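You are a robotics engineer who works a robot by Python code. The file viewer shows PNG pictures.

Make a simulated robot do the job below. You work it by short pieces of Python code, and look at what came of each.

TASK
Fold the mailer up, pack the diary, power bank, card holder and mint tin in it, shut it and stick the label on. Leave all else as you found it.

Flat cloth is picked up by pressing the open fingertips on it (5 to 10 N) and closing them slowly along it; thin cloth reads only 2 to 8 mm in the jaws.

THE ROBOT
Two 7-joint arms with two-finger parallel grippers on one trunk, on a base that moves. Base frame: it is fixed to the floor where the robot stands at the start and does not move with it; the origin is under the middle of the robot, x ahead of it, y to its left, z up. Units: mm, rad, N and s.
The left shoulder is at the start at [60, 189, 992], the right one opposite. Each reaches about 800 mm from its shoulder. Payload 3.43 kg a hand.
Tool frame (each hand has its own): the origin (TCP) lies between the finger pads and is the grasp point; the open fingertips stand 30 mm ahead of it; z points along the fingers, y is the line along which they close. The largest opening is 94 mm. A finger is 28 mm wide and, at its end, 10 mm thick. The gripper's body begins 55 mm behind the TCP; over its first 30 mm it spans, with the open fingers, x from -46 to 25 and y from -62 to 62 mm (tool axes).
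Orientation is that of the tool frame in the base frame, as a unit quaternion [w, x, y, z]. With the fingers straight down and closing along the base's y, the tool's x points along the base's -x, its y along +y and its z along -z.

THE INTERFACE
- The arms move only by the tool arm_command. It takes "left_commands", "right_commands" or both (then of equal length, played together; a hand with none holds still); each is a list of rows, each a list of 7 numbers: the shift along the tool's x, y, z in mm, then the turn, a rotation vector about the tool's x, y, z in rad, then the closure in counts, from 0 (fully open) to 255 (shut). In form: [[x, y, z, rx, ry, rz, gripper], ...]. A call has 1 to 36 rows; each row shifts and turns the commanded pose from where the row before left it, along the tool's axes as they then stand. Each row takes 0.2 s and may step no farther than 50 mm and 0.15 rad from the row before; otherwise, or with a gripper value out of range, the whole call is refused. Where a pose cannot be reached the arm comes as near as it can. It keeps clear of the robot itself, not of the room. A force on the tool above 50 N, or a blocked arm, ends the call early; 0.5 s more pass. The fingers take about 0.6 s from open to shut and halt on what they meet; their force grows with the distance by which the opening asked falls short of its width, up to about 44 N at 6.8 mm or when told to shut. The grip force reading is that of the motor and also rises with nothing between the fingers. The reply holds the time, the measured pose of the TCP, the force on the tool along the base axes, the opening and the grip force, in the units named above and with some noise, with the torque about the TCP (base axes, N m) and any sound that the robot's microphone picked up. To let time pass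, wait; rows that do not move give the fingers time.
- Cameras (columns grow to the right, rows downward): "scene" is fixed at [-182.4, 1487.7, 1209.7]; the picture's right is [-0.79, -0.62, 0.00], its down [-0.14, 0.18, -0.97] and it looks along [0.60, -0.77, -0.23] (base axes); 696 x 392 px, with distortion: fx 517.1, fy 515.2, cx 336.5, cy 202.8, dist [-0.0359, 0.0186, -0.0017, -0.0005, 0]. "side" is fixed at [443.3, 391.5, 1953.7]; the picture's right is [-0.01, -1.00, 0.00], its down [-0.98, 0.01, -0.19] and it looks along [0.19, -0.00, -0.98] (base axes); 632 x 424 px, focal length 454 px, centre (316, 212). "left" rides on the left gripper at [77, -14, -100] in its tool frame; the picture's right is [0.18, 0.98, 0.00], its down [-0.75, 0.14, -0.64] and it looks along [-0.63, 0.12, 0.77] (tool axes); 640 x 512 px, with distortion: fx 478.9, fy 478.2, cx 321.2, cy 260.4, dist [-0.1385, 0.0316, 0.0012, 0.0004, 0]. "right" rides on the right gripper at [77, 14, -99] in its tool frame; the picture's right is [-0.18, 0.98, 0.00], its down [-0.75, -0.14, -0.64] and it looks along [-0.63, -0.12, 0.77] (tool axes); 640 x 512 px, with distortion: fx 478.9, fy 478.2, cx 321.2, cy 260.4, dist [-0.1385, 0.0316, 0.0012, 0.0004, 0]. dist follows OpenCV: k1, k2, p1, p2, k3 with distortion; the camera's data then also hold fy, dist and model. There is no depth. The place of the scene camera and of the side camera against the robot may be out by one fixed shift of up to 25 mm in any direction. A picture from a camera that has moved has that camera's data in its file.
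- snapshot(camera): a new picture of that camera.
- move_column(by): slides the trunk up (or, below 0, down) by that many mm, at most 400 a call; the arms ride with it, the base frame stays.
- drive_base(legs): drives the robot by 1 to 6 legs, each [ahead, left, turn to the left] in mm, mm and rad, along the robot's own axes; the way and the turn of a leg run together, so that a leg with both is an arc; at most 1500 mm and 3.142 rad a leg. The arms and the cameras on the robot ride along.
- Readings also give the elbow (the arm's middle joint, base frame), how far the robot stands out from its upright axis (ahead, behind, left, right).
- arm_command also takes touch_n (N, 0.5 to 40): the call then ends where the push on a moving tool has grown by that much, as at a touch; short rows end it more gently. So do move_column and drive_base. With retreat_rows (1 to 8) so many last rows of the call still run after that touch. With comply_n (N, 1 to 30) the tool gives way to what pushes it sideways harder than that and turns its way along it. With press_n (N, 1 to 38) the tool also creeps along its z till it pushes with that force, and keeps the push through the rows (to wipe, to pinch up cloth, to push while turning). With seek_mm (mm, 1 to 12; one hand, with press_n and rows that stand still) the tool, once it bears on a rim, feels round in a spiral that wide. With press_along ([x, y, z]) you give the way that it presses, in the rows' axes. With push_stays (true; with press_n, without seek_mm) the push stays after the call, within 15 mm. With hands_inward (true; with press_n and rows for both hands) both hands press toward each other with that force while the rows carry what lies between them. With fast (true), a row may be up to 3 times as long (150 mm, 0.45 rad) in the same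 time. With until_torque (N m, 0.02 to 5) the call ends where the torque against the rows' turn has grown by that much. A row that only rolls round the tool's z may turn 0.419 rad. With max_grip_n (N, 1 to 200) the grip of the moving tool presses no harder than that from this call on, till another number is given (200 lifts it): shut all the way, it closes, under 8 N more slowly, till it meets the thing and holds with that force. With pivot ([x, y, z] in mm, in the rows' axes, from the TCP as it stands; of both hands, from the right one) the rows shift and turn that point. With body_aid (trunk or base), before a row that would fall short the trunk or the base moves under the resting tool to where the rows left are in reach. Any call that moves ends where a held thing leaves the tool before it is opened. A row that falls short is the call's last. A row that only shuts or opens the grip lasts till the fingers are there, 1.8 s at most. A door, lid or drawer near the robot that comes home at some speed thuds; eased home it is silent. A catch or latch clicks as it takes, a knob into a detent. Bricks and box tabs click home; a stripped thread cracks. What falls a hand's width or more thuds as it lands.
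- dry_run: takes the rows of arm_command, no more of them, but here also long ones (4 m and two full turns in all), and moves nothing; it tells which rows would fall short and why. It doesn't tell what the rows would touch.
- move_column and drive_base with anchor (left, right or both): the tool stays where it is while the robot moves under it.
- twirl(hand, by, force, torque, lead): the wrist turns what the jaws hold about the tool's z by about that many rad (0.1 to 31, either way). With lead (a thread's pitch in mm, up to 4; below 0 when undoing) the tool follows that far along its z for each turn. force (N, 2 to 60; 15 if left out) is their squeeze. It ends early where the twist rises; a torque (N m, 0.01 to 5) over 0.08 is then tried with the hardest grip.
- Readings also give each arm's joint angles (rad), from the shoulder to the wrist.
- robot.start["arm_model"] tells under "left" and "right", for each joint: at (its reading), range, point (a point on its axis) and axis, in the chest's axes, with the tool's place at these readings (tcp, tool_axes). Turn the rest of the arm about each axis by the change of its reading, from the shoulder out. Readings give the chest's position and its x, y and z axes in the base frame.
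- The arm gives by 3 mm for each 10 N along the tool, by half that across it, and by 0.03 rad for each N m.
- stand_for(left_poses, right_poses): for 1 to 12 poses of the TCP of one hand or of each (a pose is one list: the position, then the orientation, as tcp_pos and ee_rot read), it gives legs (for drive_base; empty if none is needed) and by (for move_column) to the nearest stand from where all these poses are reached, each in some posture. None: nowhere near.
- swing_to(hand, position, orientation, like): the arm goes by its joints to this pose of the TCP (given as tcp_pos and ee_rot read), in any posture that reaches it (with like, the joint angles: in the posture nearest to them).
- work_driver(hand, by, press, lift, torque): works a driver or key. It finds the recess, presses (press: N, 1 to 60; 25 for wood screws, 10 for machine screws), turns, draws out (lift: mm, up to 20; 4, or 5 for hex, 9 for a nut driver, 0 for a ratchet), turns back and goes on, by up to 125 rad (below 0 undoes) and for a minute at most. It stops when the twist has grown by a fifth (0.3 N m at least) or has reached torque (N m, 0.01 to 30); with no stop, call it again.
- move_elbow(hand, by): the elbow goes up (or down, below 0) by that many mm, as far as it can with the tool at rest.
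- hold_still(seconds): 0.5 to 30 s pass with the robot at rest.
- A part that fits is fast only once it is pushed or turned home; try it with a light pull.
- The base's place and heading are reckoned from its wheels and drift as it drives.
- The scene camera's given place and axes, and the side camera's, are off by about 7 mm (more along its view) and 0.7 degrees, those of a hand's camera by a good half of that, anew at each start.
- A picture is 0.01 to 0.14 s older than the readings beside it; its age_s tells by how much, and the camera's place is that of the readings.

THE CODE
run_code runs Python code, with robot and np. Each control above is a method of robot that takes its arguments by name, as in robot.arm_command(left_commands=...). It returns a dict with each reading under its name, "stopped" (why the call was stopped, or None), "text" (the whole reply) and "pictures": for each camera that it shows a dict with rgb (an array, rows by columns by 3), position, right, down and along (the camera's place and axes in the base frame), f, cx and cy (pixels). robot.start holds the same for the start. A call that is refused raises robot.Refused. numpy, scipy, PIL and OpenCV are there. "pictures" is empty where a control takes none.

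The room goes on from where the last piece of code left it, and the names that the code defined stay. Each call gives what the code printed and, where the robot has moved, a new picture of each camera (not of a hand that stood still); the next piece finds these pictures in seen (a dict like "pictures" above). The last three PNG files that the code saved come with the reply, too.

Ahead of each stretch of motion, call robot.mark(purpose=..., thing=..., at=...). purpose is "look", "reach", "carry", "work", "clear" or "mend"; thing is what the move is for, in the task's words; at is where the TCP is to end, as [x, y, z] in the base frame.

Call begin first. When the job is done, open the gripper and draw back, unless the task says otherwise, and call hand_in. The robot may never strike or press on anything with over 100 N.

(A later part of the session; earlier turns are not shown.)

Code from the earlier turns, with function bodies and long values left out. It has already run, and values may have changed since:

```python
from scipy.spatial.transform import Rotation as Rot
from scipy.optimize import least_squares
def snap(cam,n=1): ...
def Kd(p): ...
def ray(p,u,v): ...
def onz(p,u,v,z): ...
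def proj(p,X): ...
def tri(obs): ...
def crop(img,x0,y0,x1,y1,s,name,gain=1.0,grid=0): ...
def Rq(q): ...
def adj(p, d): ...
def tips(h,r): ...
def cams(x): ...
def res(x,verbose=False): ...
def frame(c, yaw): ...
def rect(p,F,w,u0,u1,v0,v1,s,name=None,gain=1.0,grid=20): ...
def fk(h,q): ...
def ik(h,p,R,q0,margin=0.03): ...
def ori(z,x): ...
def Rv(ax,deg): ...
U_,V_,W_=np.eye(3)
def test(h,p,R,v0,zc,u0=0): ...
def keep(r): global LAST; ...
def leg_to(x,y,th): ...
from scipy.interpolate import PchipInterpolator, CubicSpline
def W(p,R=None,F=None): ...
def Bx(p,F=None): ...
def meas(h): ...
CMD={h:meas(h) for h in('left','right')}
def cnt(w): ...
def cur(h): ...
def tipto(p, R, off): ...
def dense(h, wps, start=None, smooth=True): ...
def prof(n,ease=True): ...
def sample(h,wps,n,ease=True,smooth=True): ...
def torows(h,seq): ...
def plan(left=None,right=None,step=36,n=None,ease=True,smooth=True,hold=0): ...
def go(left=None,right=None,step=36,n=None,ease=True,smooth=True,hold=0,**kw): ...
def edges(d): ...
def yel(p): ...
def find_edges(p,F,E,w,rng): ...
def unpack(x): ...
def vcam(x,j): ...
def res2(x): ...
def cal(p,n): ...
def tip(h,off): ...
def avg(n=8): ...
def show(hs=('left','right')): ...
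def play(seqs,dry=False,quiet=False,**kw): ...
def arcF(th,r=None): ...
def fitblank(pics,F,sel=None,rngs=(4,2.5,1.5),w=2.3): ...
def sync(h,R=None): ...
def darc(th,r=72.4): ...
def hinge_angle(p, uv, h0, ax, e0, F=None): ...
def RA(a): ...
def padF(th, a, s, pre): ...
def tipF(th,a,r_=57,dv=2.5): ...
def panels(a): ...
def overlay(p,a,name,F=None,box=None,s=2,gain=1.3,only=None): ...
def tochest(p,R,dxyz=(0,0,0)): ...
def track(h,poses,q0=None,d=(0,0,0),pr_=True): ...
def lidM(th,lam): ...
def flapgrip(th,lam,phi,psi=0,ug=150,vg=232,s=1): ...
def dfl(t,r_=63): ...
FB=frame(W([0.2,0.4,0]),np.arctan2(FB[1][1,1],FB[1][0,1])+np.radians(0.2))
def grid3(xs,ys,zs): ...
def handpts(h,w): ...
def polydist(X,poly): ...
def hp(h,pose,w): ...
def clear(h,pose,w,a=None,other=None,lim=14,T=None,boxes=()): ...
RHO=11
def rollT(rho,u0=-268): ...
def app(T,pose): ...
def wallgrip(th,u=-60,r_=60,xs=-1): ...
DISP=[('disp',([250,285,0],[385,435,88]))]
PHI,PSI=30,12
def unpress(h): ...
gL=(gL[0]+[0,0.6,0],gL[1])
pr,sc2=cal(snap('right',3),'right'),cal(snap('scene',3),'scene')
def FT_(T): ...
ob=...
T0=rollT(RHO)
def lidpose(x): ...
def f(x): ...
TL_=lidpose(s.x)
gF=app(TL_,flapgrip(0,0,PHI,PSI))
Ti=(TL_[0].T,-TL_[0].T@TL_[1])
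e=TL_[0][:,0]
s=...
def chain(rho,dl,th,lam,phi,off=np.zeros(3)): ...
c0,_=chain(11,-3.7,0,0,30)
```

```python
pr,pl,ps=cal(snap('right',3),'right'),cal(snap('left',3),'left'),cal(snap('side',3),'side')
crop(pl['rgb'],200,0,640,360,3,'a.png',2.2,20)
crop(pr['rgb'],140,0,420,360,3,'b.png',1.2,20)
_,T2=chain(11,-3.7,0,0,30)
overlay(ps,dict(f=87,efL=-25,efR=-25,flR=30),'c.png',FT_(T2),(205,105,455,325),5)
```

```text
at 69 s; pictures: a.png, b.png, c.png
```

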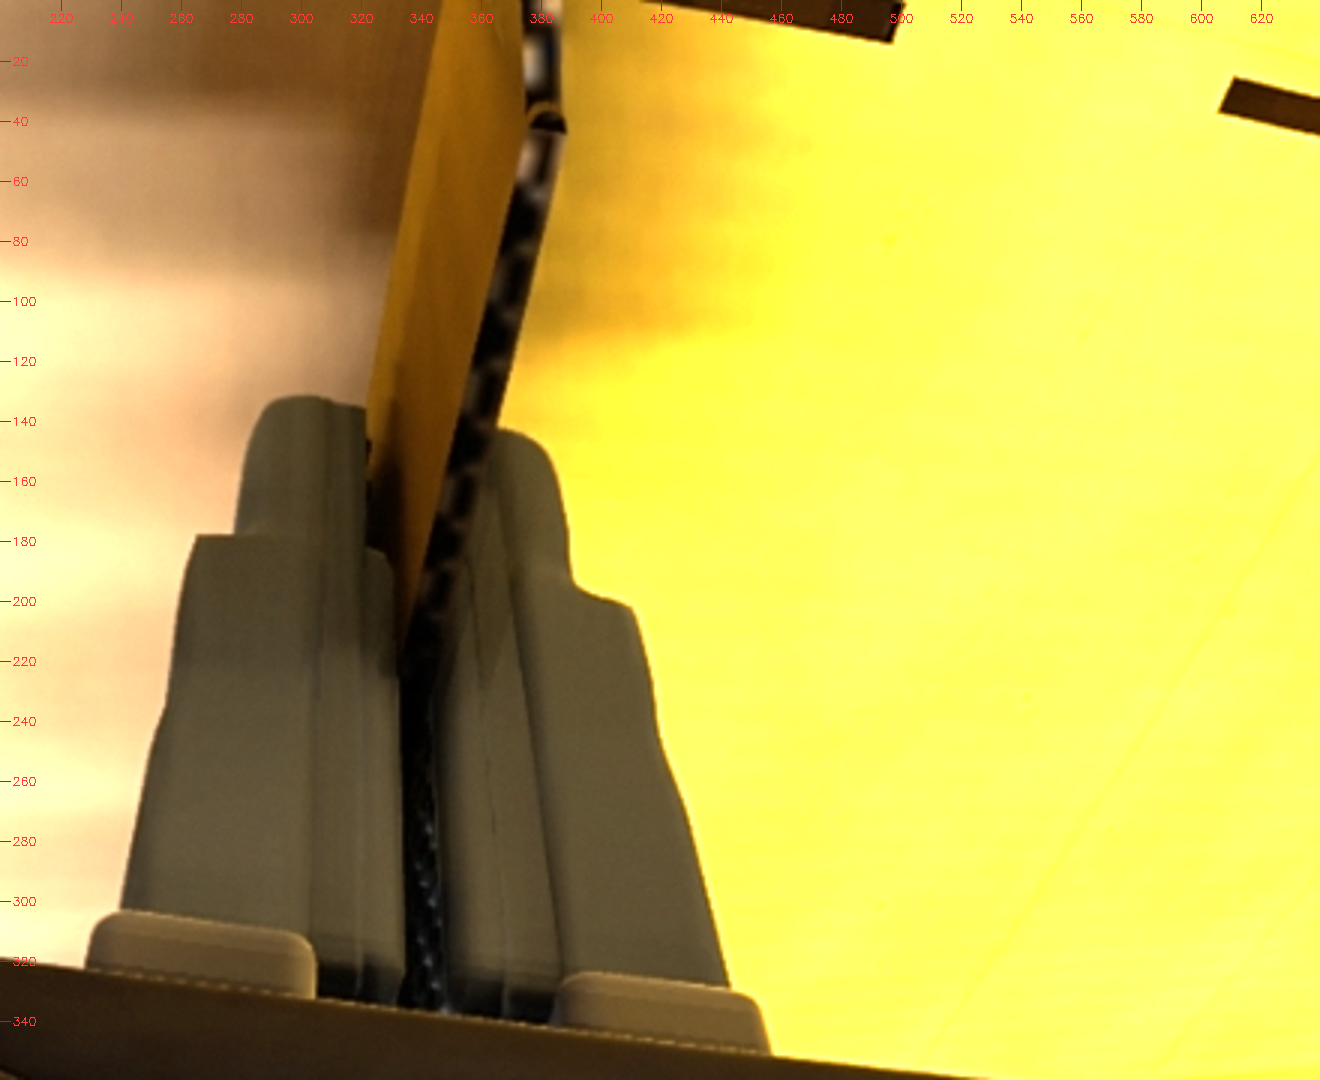

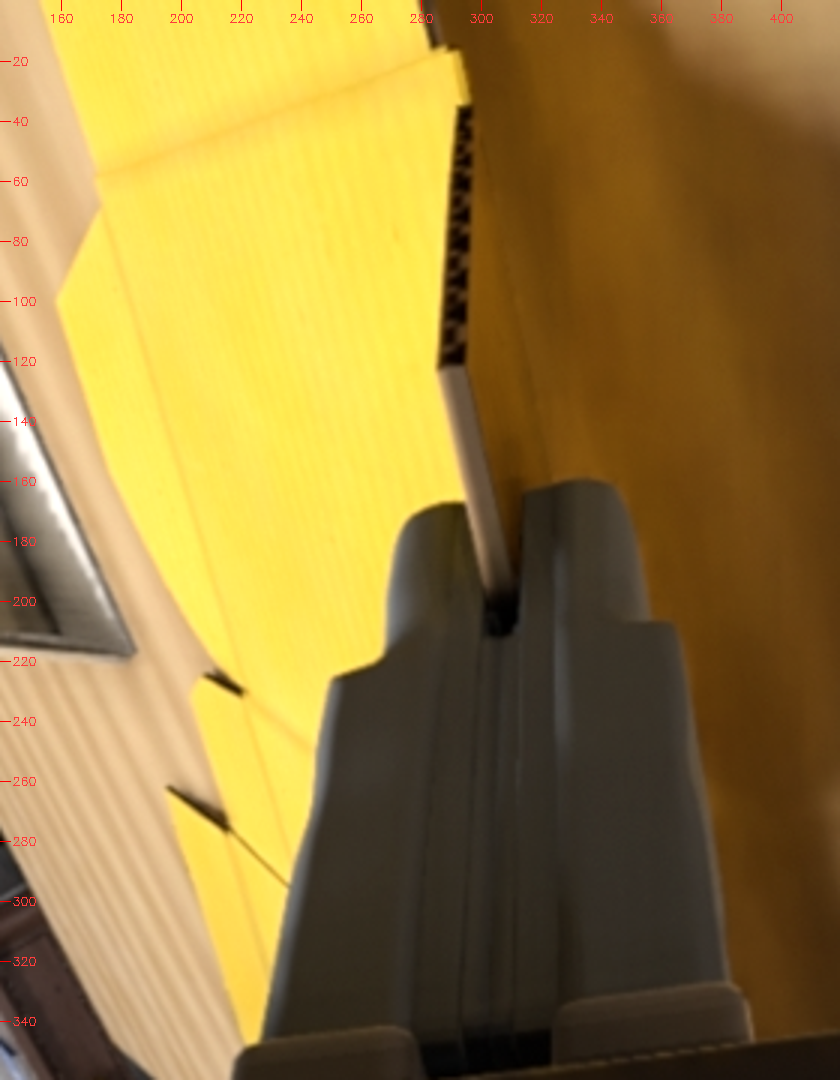

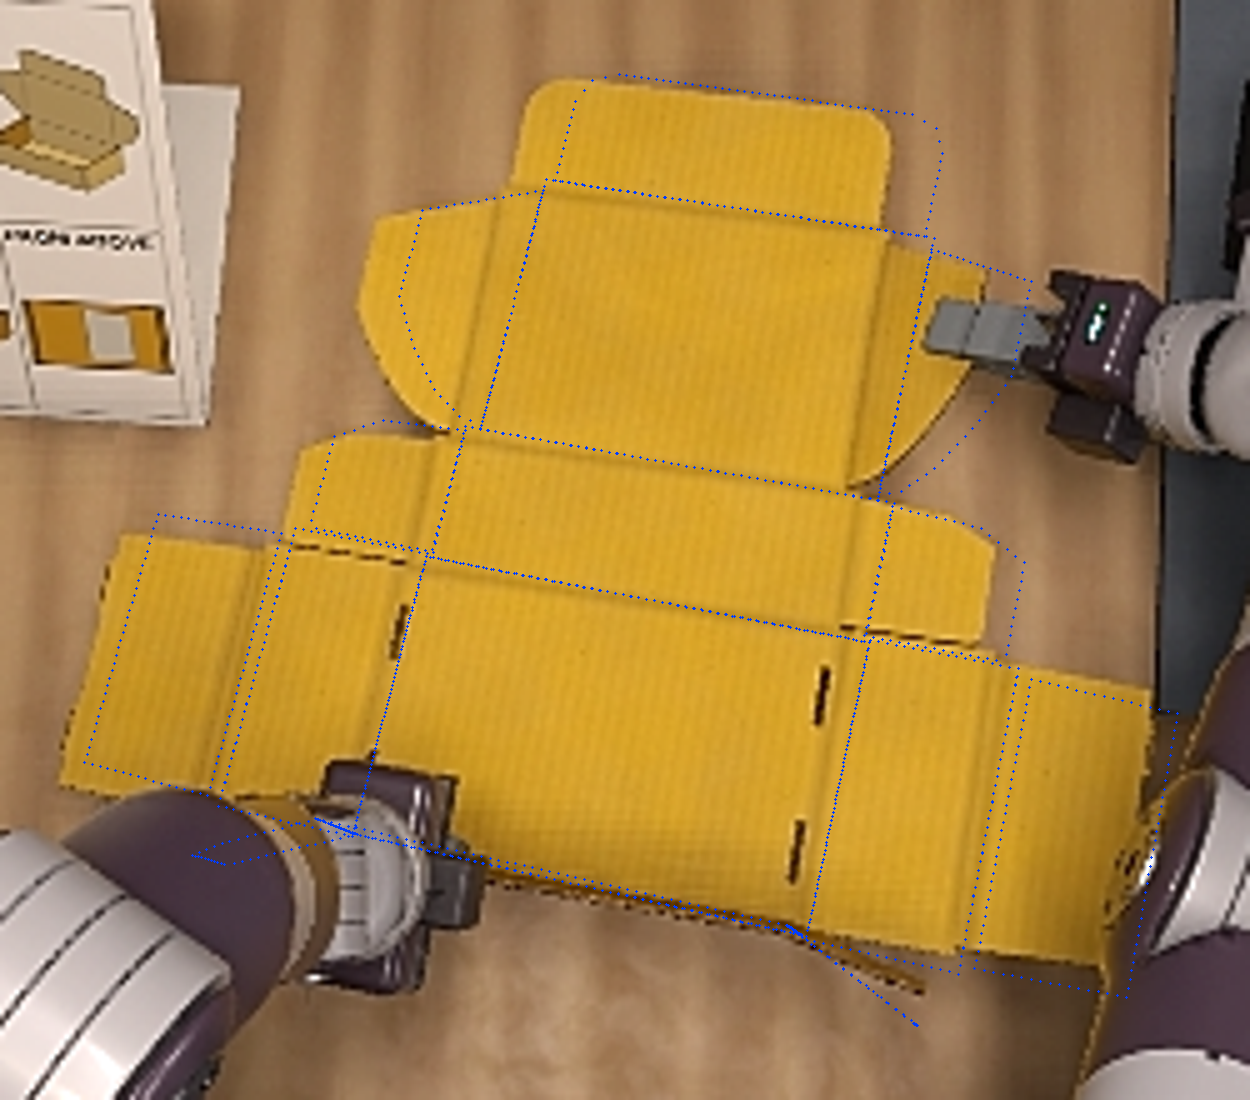

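```python
def sp(X,Y,o=(205,105),s=5): return (o[0]+X/s-.5,o[1]+Y/s-.5)
def pmodel(part,u,v,a,w=2.3):
    X=np.array([u,v,w],float);g=lambda k:a.get(k,0.)
    def rot(X,h,ax,t): h=np.array(h,float);return h+Rv(ax,t)@(X-h)
    s=np.sign(u);n='R' if s>0 else 'L';H=1.15
    if part=='fl': X=rot(X,[s*105,0,H],-s*V_,g('fl'+n))
    if part=='tuck': X=rot(X,[0,290.5,H],U_,g('tuck'))
    if part in('fl','lid','tuck'): X=rot(X,[0,146.3,H],U_,g('lid'))
    if part in('eb','ef'): X=rot(X,[s*113,0,H],-s*V_,g(part+n))
    if part in('fl','lid','tuck','b','eb'): X=rot(X,[0,73.6,H],U_,g('b'))
    if part in('f','ef'): X=rot(X,[0,-73.6,H],-U_,g('f'))
    if part=='i': X=rot(X,[s*196,0,H],-s*V_,g('i'+n))
    if part in('i','s'): X=rot(X,[s*189,0,H],-s*V_,g('s'+n))
    if part in('i','s','o'): X=rot(X,[s*116,0,H],-s*V_,g('o'+n))
    return X
OB=[(ps,'o',-266,68,sp(123,535),.8),(ps,'o',-266,-68,sp(60,783),.8),(ps,'o',266,68,sp(1150,690),.8),(ps,'base',109,39,sp(822,696),.6),(ps,'base',109,-39,sp(797,851),.6),(ps,'base',-109,39,sp(400,632),.6),
(ps,'b',113.6,76,sp(842,627),.7),(ps,'b',-113.6,76,sp(407,564),.7),(ps,'lid',-105,148.5,sp(448,433),.7),(ps,'lid',105,148.5,sp(846,487),.7),(ps,'lid',-168,262,sp(377,218),.7),(ps,'lid',-168,211,sp(358,308),.7),(ps,'lid',105.6,290.5,sp(888,232),.7),
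(pr,'lid',105.6,290.5,(290.5,16.2),1.5),(pr,'lid',-105.6,290.5,(170.5,58.8),1.5),(pr,'lid',-168,262,(158.5,99.5),1.5),(pr,'fl',168,262,(285.5,122.2),1.5),(pr,'lid',-105,148.5,(220.5,230.5),1.5),(pr,'b',-113.6,76,(216.8,275.5),1.5),
(pl,'base',-106.8,-23.7,(497.2,14.2),1.5),(pl,'base',-106.8,23.7,(605.8,36.8),1.5),(pl,'base',-111.4,23.7,(611.2,24.8),1.5),(pl,'f',-113.6,-146,(388,43),2)]
keys=['b','lid','flR','f','oL','oR'];pri=np.array([0,0,30,86,0,0.])
def unp(x):
    R=Rot.from_rotvec(x[3:6]).as_matrix()@T2[0];return (R,T2[1]+x[:3]),dict(zip(keys,x[6:12]))
def f(x):
    (R,t),a=unp(x);r=[]
    for p,part,u,v,uv,sg in OB:
        o=x[12:15] if p is pr else x[15:18] if p is pl else 0
        r+=list((proj(p,W(R@pmodel(part,u,v,a)+t+o))[0]-uv)/sg)
    return np.r_[r,(x[6:12]-pri)/[5,5,5,5,3,3],x[12:18]/1.5]
s=least_squares(f,np.r_[np.zeros(6),pri,np.zeros(6)],x_scale='jac');x=s.x;Tb,ang=unp(x)
print(Tb[1].round(1),Rot.from_matrix(Tb[0]).as_euler('xyz',degrees=True).round(1),{k:round(v,1) for k,v in ang.items()},x[12:].round(1),np.abs(s.fun).max().round(1))
# grips in the panels' own frames
def partT(part,a,s=1):
    o=pmodel(part,s*150,0,a,0);R=np.stack([pmodel(part,s*150+1,0,a,0)-o,pmodel(part,s*150,1,a,0)-o,pmodel(part,s*150,0,a,1)-o],1);return R,o-R@np.array([s*150,0,0])
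def mul(A,B): return A[0]@B[0],A[0]@B[1]+A[1]
def inv(A): return A[0].T,-A[0].T@A[1]
def mbox(h): p,R=meas(h);return Bx(p),FB[1].T@R
pR,RR_=mbox('right');pL,RL_=mbox('left')
gRf=app(inv(mul(Tb,partT('fl',ang))),(pR-x[12:15],RR_));gLw=app(inv(mul(Tb,partT('f',ang))),(pL-x[15:18],RL_))
print(gRf[0].round(1),gRf[1].round(3));print(gLw[0].round(1),gLw[1].round(3))
```

```text
[-14.7  -0.3  38.3] [-4.3 -7.2  2.1] {'b': np.float64(-8.5), 'lid': np.float64(10.9), 'flR': np.float64(34.9), 'f': np.float64(80.5), 'oL': np.float64(-3.3), 'oR': np.float64(2.6)} [-7.5  1.3  0.2  1.8 -2.1 -1.8] 14.3
[188.5 225.5  -0.3] [[ 0.219 -0.026 -0.975]
 [ 0.975 -0.04   0.22 ]
 [-0.045 -0.999  0.016]]
[ -58.9 -137.8    2.2] [[-0.998  0.01   0.057]
 [ 0.057 -0.018  0.998]
 [ 0.011  1.     0.018]]
at 69 s; pictures: none, as the robot has not moved
```

```python
s=least_squares(f,np.r_[np.zeros(6),pri,np.zeros(6)],x_scale='jac',loss='cauchy');x=s.x;Tb,ang=unp(x)
print(Tb[1].round(1),Rot.from_matrix(Tb[0]).as_euler('xyz',degrees=True).round(1),{k:round(v,1) for k,v in ang.items()},x[12:].round(1))
for o,e in zip(OB,s.fun.reshape(-1,2)): print(o[1:4],e.round(1),end='; ')
gRf=app(inv(mul(Tb,partT('fl',ang))),(pR-x[12:15],RR_));gLw=app(inv(mul(Tb,partT('f',ang))),(pL-x[15:18],RL_))
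print();print(gRf[0].round(1),gRf[1].round(3));print(gLw[0].round(1),gLw[1].round(3))
overlay(pr,ang,'a.png',FT_((Tb[0],Tb[1]+x[12:15])),(100,0,420,360),3,1.1)
overlay(cal(snap('scene',3),'scene'),dict(ang,efL=-25,efR=-25),'b.png',FT_(Tb),(270,150,480,280),6)
```

```text
[-12.5  -0.8  37.2] [-5.3 -8.2  2.9] {'b': np.float64(0.6), 'lid': np.float64(0.6), 'flR': np.float64(32.9), 'f': np.float64(79.1), 'oL': np.float64(0.9), 'oR': np.float64(0.1)} [-0.  -0.3 -0.6 -0.3  0.4  0.1]
('o', -266, 68) [ 0.4 -0.6]; ('o', -266, -68) [ 0.4 -0. ]; ('o', 266, 68) [-0.2 -0. ]; ('base', 109, 39) [-0.5  0.3]; ('base', 109, -39) [-0.5  0. ]; ('base', -109, 39) [-0.2 -0.4]; ('b', 113.6, 76) [-0.2  0.1]; ('b', -113.6, 76) [-0.4 -0.8]; ('lid', -105, 148.5) [ 0.3 -0.1]; ('lid', 105, 148.5) [0.1 0.4]; ('lid', -168, 262) [0.4 0.7]; ('lid', -168, 211) [ 0.3 -0.1]; ('lid', 105.6, 290.5) [0.3 0.2]; ('lid', 105.6, 290.5) [-0.2 -0.3]; ('lid', -105.6, 290.5) [-0.3  1.8]; ('lid', -168, 262) [4.1 0.2]; ('fl', 168, 262) [-0.  -5.2]; ('lid', -105, 148.5) [0.1 0.8]; ('b', -113.6, 76) [14.9 16.9]; ('base', -106.8, -23.7) [-0.2  0.4]; ('base', -106.8, 23.7) [-0.1 -0.1]; ('base', -111.4, 23.7) [ 0.2 -0.2]; ('f', -113.6, -146) [ 0. -0.]; 
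[180.3 223.1   0.8] [[ 0.249 -0.008 -0.969]
 [ 0.968 -0.016  0.249]
 [-0.018 -1.     0.004]]
[ -59.1 -137.1    1.3] [[-0.999  0.025  0.042]
 [ 0.042 -0.009  0.999]
 [ 0.025  1.     0.007]]
at 69 s; pictures: a.png, b.png
```

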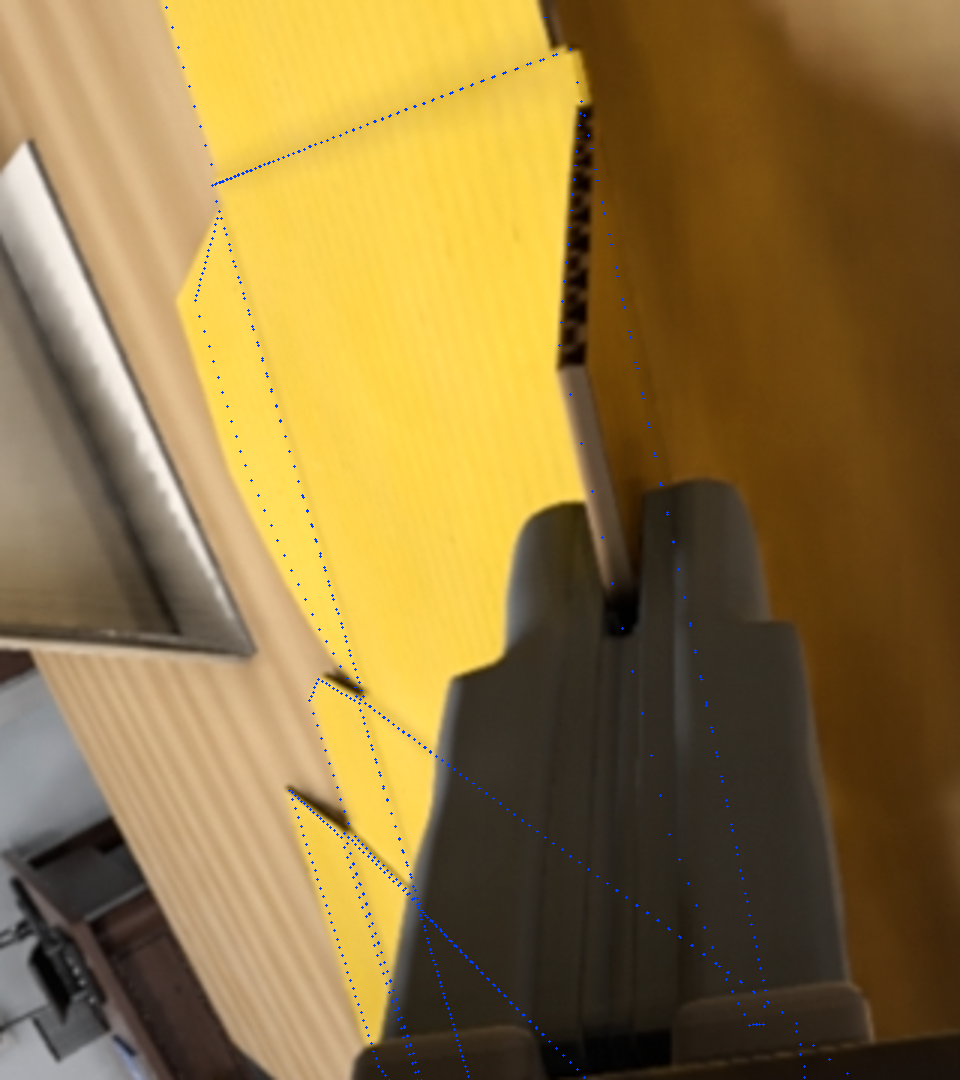

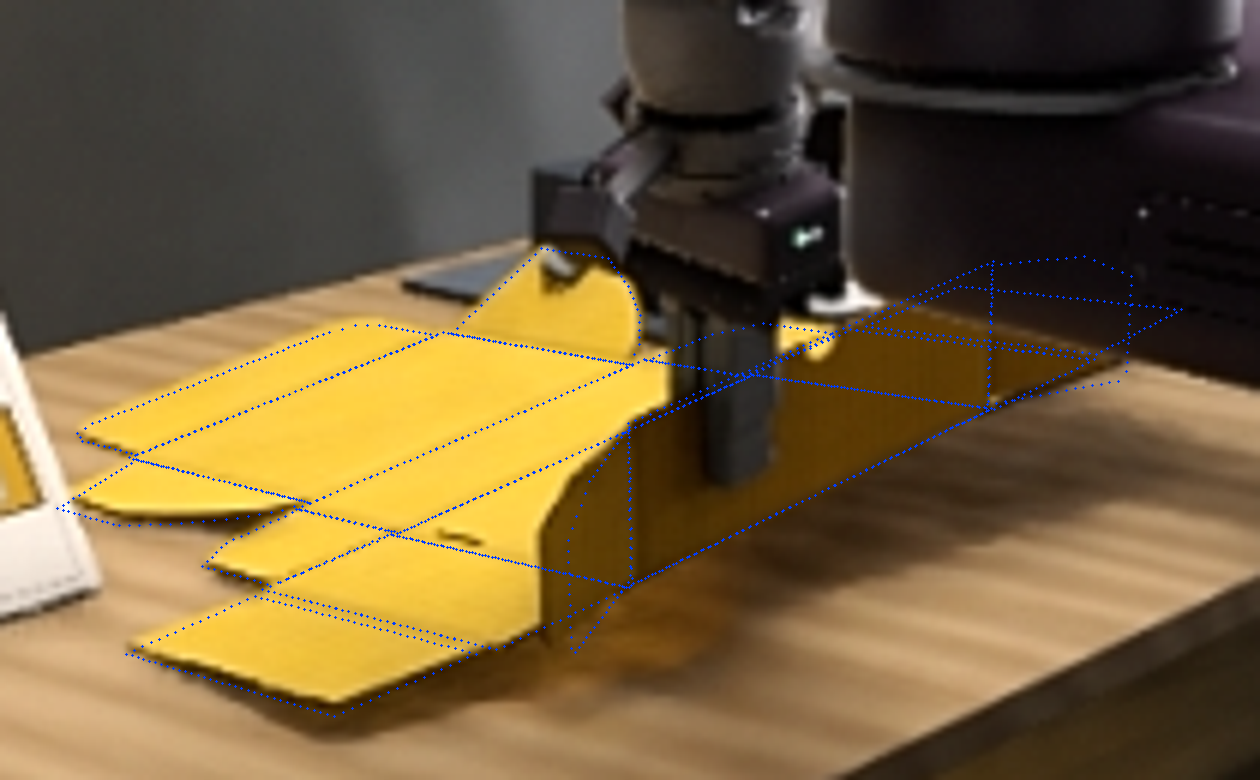

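```python
gRf0=(np.array([180.3,223.1,1.15]),ori([-.969,.249,0],V_))
a_=0.03;gLw0=(np.array([-59.1,-137.1,1.15]),ori([np.sin(a_),np.cos(a_),0],-U_))
print(gLw0[1].round(2))
Rb0=Rot.from_matrix(Tb[0]);hF_=np.array([-59,-73.6,1.15]);hF0=Tb[0]@hF_+Tb[1]
def baseT(k,ky=None):
    e=Rb0.as_euler('xyz');ky=k if ky is None else ky
    R=Rot.from_euler('xyz',e*[k*k,k,ky]).as_matrix();p=hF_+(hF0-hF_)*[ky,ky,k];return R,p-R@hF_
def cfg(k,ky,f,th,lam,phi):
    a=dict(f=f,b=th,lid=lam-th,flR=phi,efL=-20,efR=-20);T=baseT(k,ky)
    return app(mul(T,partT('f',a)),gLw0),app(mul(T,partT('fl',a)),gRf0),a,T
K1=[(1,.7,80,2,3,33),(.85,.4,81,8,10,34),(.55,.15,83,19,20,35),(.22,0,85,31,30,34),(0,0,87,44,41,30),(0,0,88,58,50,25),(0,0,88,75,60,19),(0,0,88,92,69,14)]
K2=[(0,0,88,108,76,11),(0,0,88,124,82,8),(0,0,88,137,86,6),(0,0,88,146,88,5)]
for k in K1+K2:
    L_,R_,a,T=cfg(*k)
    print(k,R_[0].round(),[c for c in clear('right',R_,2,a,('left',L_,7),T=T,boxes=DISP,lim=20) if 'flR' not in c],[c for c in clear('left',L_,7,a,T=T,lim=20) if '/f ' not in c and not c.startswith('f')])
o=track('right',[cfg(*k)[1] for k in K1+K2])
```

```text
[[-1.    0.    0.03]
 [ 0.03 -0.    1.  ]
 [ 0.    1.    0.  ]]
(1, 0.7, 80, 2, 3, 33) [146. 229.  89.] [] []
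(0.85, 0.4, 81, 8, 10, 34) [151. 221. 104.] [] []
(0.55, 0.15, 83, 19, 20, 35) [156. 203. 121.] [] []
(0.22, 0, 85, 31, 30, 34) [164. 182. 127.] [] []
(0, 0, 87, 44, 41, 30) [170. 159. 130.] [] []
(0, 0, 88, 58, 50, 25) [173. 137. 142.] [] []
(0, 0, 88, 75, 60, 19) [176. 110. 150.] [] []
(0, 0, 88, 92, 69, 14) [178.  82. 152.] [] []
(0, 0, 88, 108, 76, 11) [179.  56. 148.] [] []
(0, 0, 88, 124, 82, 8) [180.  33. 139.] [] []
(0, 0, 88, 137, 86, 6) [180.  18. 128.] [] []
(0, 0, 88, 146, 88, 5) [180.   9. 119.] ['wrist/table 19'] []
[ 0.23  1.4   0.39  0.4  -2.16 -1.17 -0.64] 0.0
[ 0.25  1.18  0.62  0.47 -2.04 -1.09 -0.9 ] 0.0
[ 0.29  0.98  0.89  0.52 -1.83 -1.06 -1.25] 0.0
[ 0.35  0.91  1.06  0.51 -1.67 -1.15 -1.56] 0.0
[ 0.4   0.95  1.13  0.46 -1.58 -1.33 -1.79] 0.0
[ 0.44  0.98  1.16  0.43 -1.57 -1.48 -1.94] 0.0
[ 0.48  1.04  1.17  0.37 -1.6  -1.66 -2.08] 0.0
[ 0.5   1.1   1.17  0.32 -1.66 -1.8  -2.22] 0.0
[ 0.52  1.14  1.19  0.28 -1.71 -1.88 -2.36] 0.0
[ 0.54  1.2   1.18  0.23 -1.78 -1.95 -2.47] 0.0
[ 0.55  1.26  1.06  0.37 -1.85 -1.98 -2.62] 0.0
[ 0.55  1.31  0.95  0.49 -1.91 -1.98 -2.72] 0.0
at 69 s; pictures: none, as the robot has not moved
```

```python
K1=[(1,.7,80,2,3,33),(.85,.4,81,8,10,34),(.55,.15,83,19,20,35),(.22,0,85,31,30,34),(0,0,87,44,41,31),(0,0,88,58,50,28),(0,0,88,75,60,25)]
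K2=[(0,0,88,92,69,23),(0,0,88,108,75,22),(0,0,88,124,80,21),(0,0,88,137,84,20),(0,0,88,146,86,20)]
def kseq(Ks,n,K0):
    A=np.array([K0]+list(Ks),float);t=prof(n)*(len(A)-1);X=PchipInterpolator(np.arange(len(A)),A)(t)
    c=[cfg(*k) for k in X];return {'left':[q[0]+(255,) for q in c],'right':[q[1]+(255,) for q in c]}
K00=(1,1,79.1,.6,1.2,32.9)
for h,i in(('left',0),('right',1)): print(h,(cfg(*K00)[i][0]-cur(h)[0]).round(1),np.degrees(Rot.from_matrix(cfg(*K00)[i][1]@cur(h)[1].T).as_rotvec()).round(1))
sq=kseq(K1,14,K00);s2=kseq(K2,10,K1[-1])
play({h:sq[h]+s2[h] for h in sq},dry=True)
```

```text
left [-1.6 -3.2 -0. ] [-1.4  1.1  2.5]
right [ 1.5 -1.1  3.6] [ 1.1 -0.6  0.9]
dry 24 every row is in reach
at 69 s; pictures: scene, side
```

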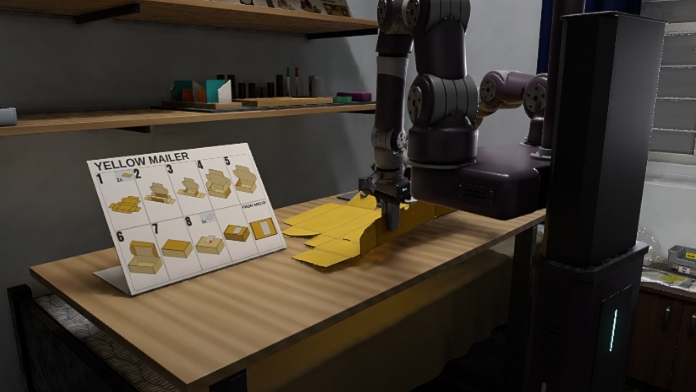

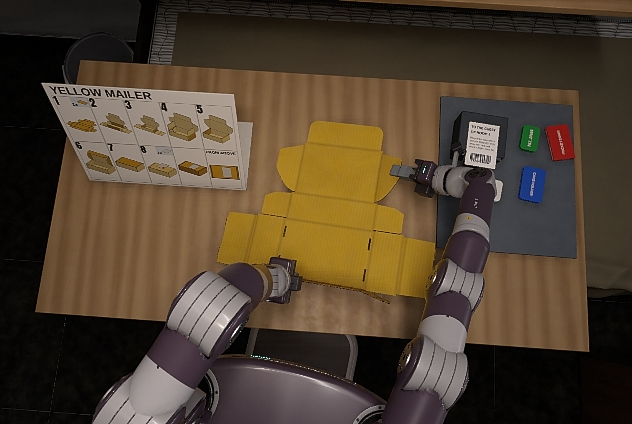

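```python
def blend(h,seq,ref,n=5):
    p,R=cur(h);dp=p-ref[0];dr=Rot.from_matrix(R@ref[1].T).as_rotvec();out=[]
    for i,(q,S,g) in enumerate(seq):
        k=max(0,1-(i+1)/n);out.append((q+k*dp,Rot.from_rotvec(k*dr).as_matrix()@S,g))
    return out
sq={h:blend(h,sq[h],cfg(*K00)[i],7) for i,h in enumerate(('left','right'))}
robot.mark(purpose='work',thing='mailer back wall (fold up)',at=W(sq['right'][-1][0]).tolist())
r=play(sq)
sc2,ps=cal(snap('scene',3),'scene'),cal(snap('side',3),'side')
a=cfg(*K1[-1])[2]
overlay(sc2,a,'a.png',FB,(270,110,490,280),5)
overlay(ps,a,'b.png',FB,(205,125,455,325),5)
```

```text
None | time: 72.0
left tcp [-60.3 -79.5  61.9] off [-1.2 -3.7 -2.7] [-0.7 -0.3 -1.3] F [-2.3 -5.7 -2. ] T [-0.34 -0.03 -0.46] w 7.2 g 44.1
right tcp [175. 104. 156.] off [1.7 0.8 2.2] [ 1.5  0.  -1.1] F [2.8 6.3 1.2] T [ 0.48  0.17 -0.47] w 1.9 g 43.9
at 72 s; pictures: scene, right, left, side, a.png, b.png
```

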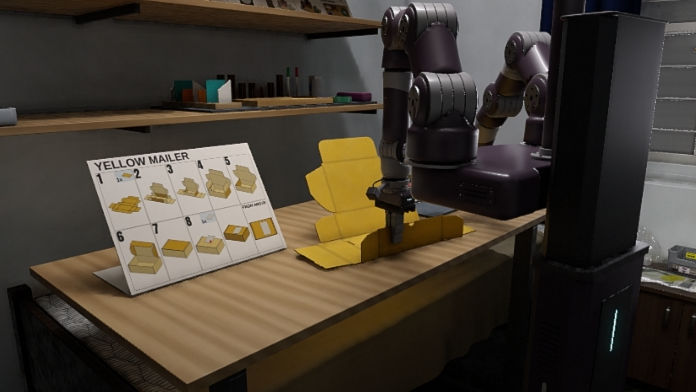

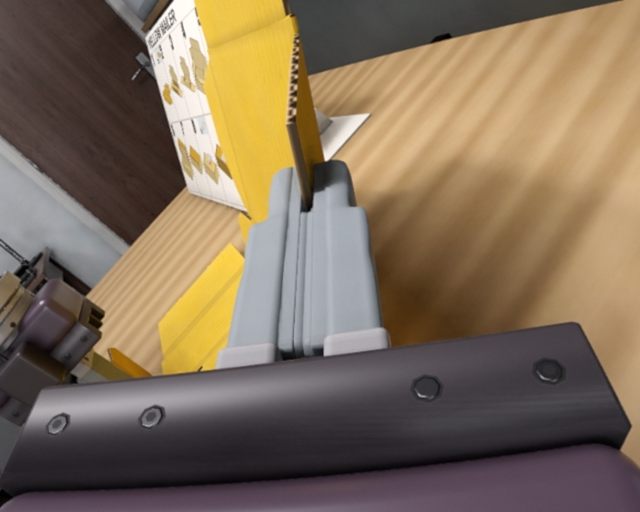

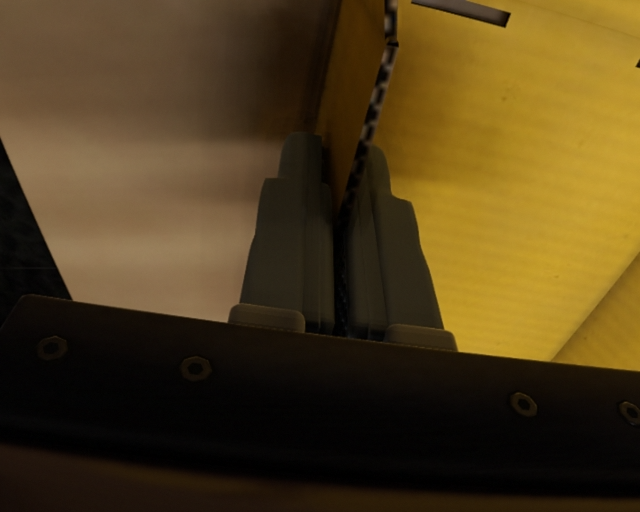

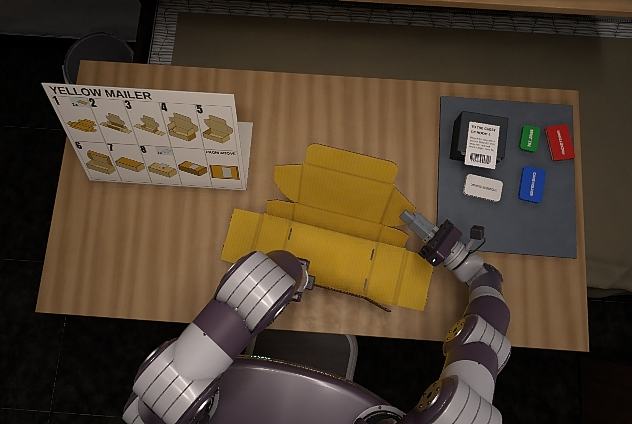

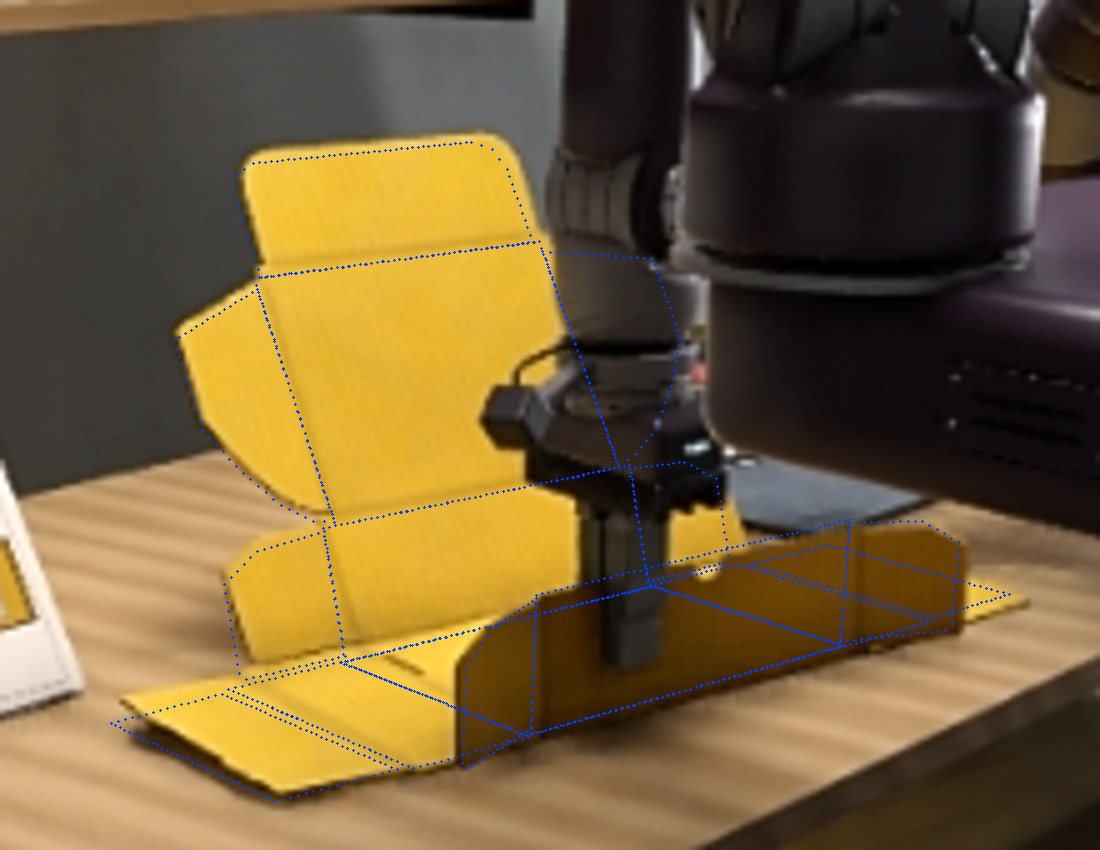

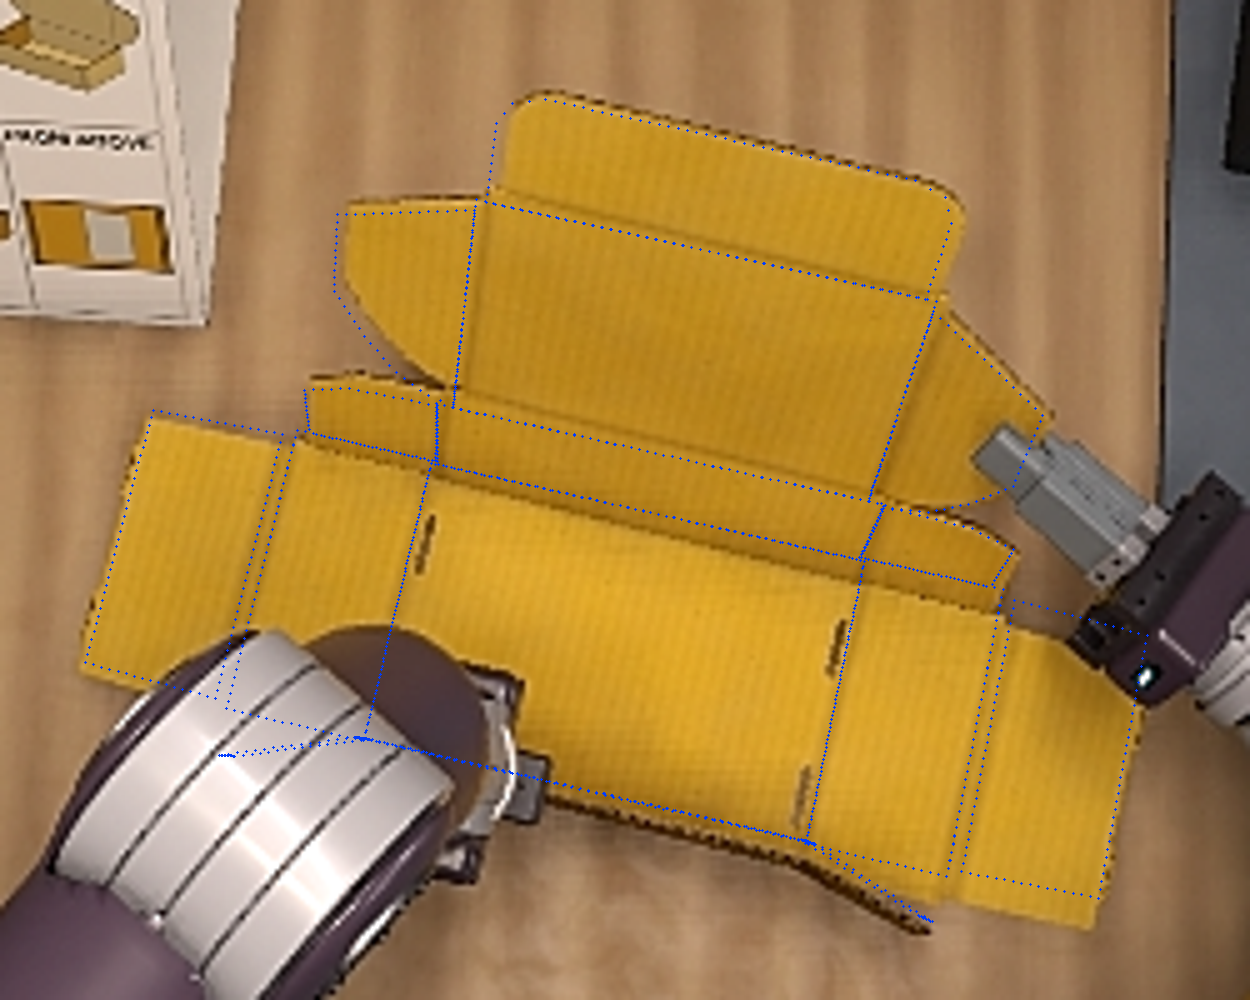

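```python
s2=kseq([(0,0,88,92,69,23),(0,0,88,108,76,22),(0,0,88,126,82,21)],6,K1[-1])
robot.mark(purpose='work',thing='mailer back wall (crease)',at=W(cfg(*K2[-1])[1][0]).tolist())
r=play({'right':s2['right']});show(['left'])
sc2,ps=cal(snap('scene',3),'scene'),cal(snap('side',3),'side')
a=cfg(0,0,88,126,82,21)[2]
overlay(sc2,a,'a.png',FB,(270,110,490,280),5)
overlay(ps,a,'b.png',FB,(205,165,455,325),5)
```

```text
None | time: 73.6
right tcp [178.4  14.9 149.8] off [ 3.1  0.  10.1] [ 2.1  0.1 -0.4] F [ 5.9 -0.3 24.3] T [0.59 0.1  0.04] w 1.9 g 44.0
left tcp [-59.3 -81.2  65. ] off [-0.2 -5.4  0.4] [-0.2  0.5 -1.8] F [-1.5 -3.7 -0.2] T [-0.21  0.41 -0.74] w 7.2 g 44.2
at 74 s; pictures: scene, right, side, a.png, b.png
```

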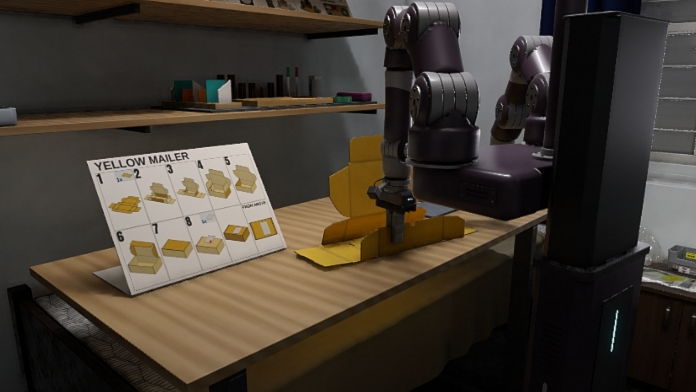

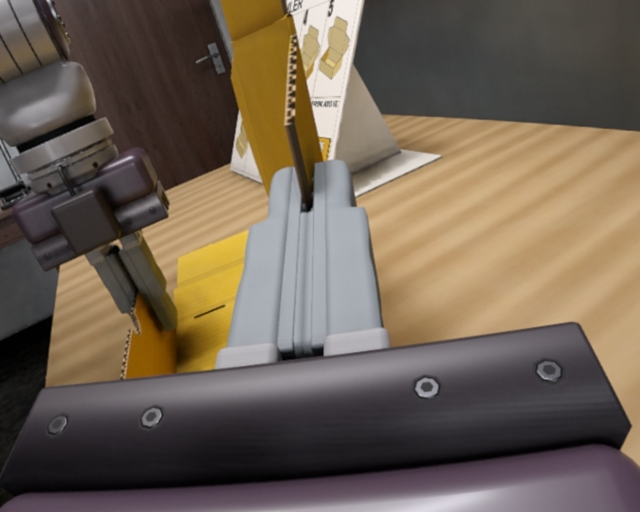

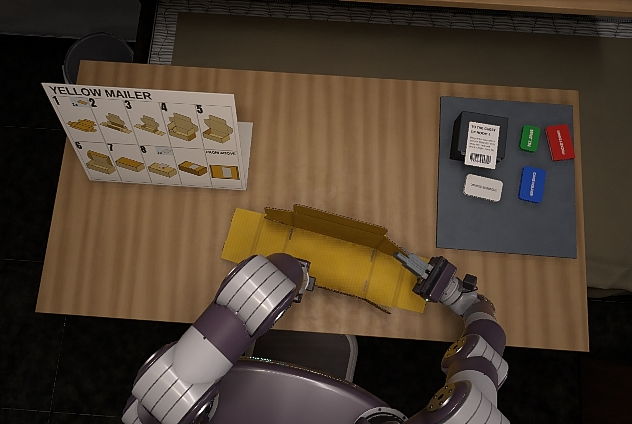

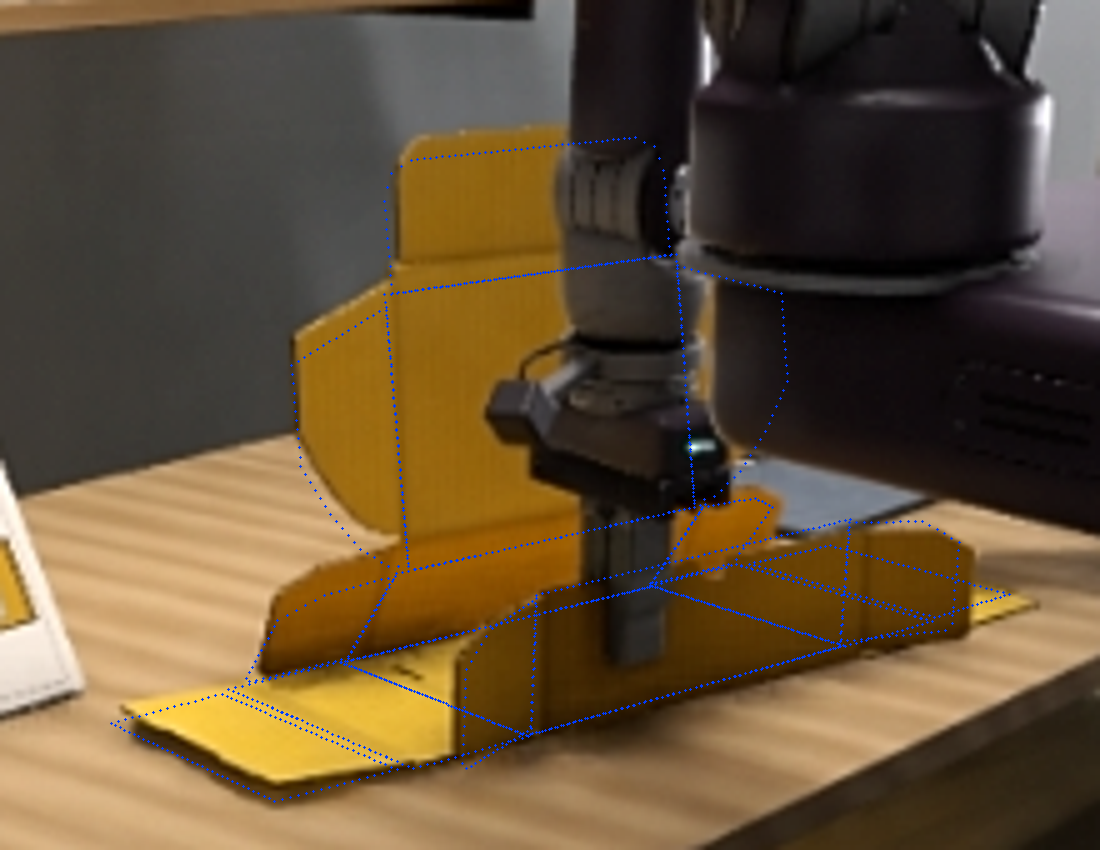

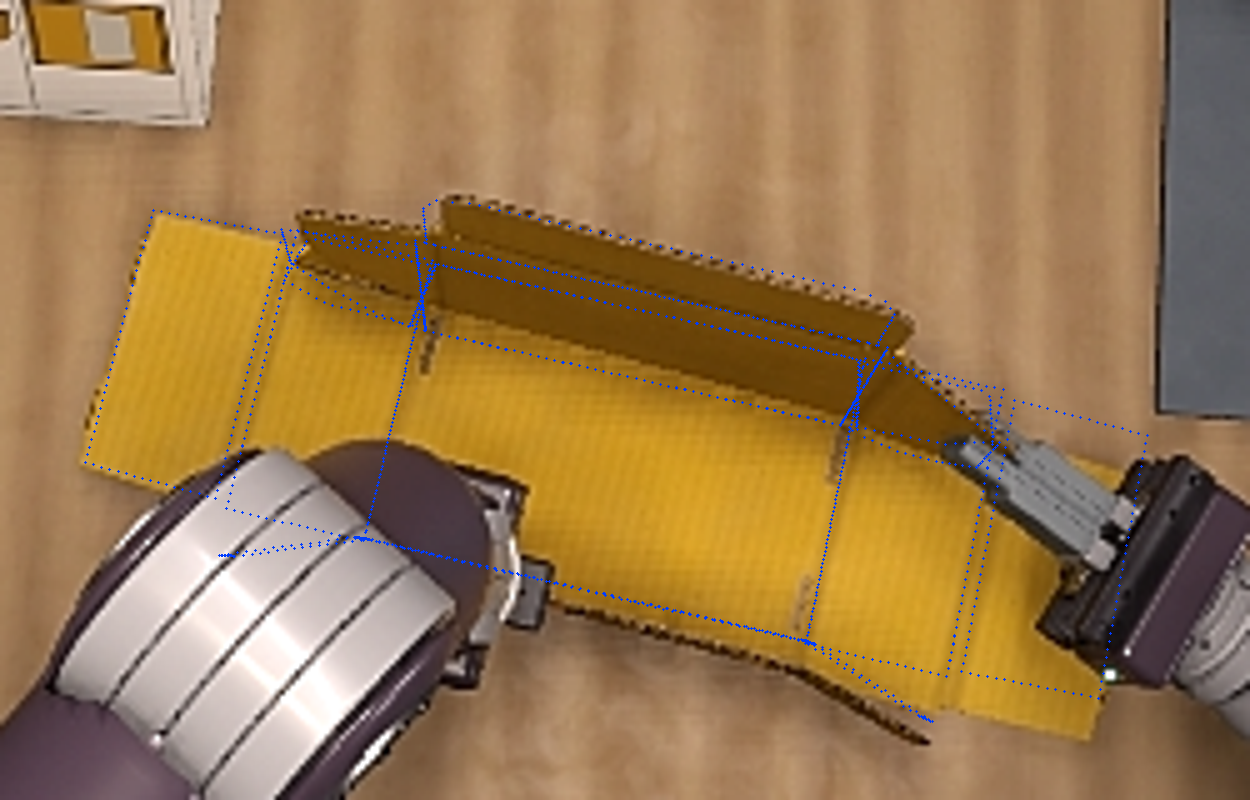

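```python
def rp(th,lam,phi,dv,dw): 
    p,R=cfg(0,0,88,th,lam,phi)[1];return (p+[1.5,dv,dw],R,255)
s=[rp(117,82,21,-12,-6),rp(124,83,22,-12.5,-5),rp(131,84,23,-13,-4.5),rp(136,85,24,-13,-4)]
s3=[rp(141,86,25,-13,-4),rp(146,87,26,-13,-4)]
print(cur('right')[0],s[0][0]);play({'right':s+s3},dry=True)
r=play({'right':s+[s[-1]]*2});show(['left'])
sc2,ps=cal(snap('scene',3),'scene'),cal(snap('side',3),'side')
G2=fitblank([ps],frame(W([0,-8,0]),np.arctan2(FB[1][1,1],FB[1][0,1])-.04),lambda E:(np.abs(E[:,1])<72),rngs=(6,3,1.5))
overlay(sc2,dict(f=88,b=136,lid=-50,flR=24,efL=-20,efR=-20),'a.png',G2,(270,110,490,280),5)
overlay(ps,dict(f=88,b=136,lid=-50,flR=24,efL=-20,efR=-20),'b.png',G2,(205,165,455,325),5)
```

```text
[175.29860612  14.83401691 139.77372414] [176.79860612  12.56089542 139.73436295]
dry 6 every row is in reach
None | time: 75.0
right tcp [175.2 -15.3 132.2] off [-0.1  0.3  5.4] [ 1.4  0.  -0.4] Fm [-0.   1.2  7.8] T [0.49 0.03 0.  ] w 1.9 g 43.7
left tcp [-59.9 -78.9  64.3] off [-0.8 -3.1 -0.3] [-0.3  0.2 -1.8] Fm [-0.1 -3.4 -0.1] T [-0.17  0.36 -0.64] w 7.1 g 43.9
edges [29] shift [ 0.2 -0.7  0. ] turn 0.34 res 0.26
at 75 s; pictures: scene, right, side, a.png, b.png
```

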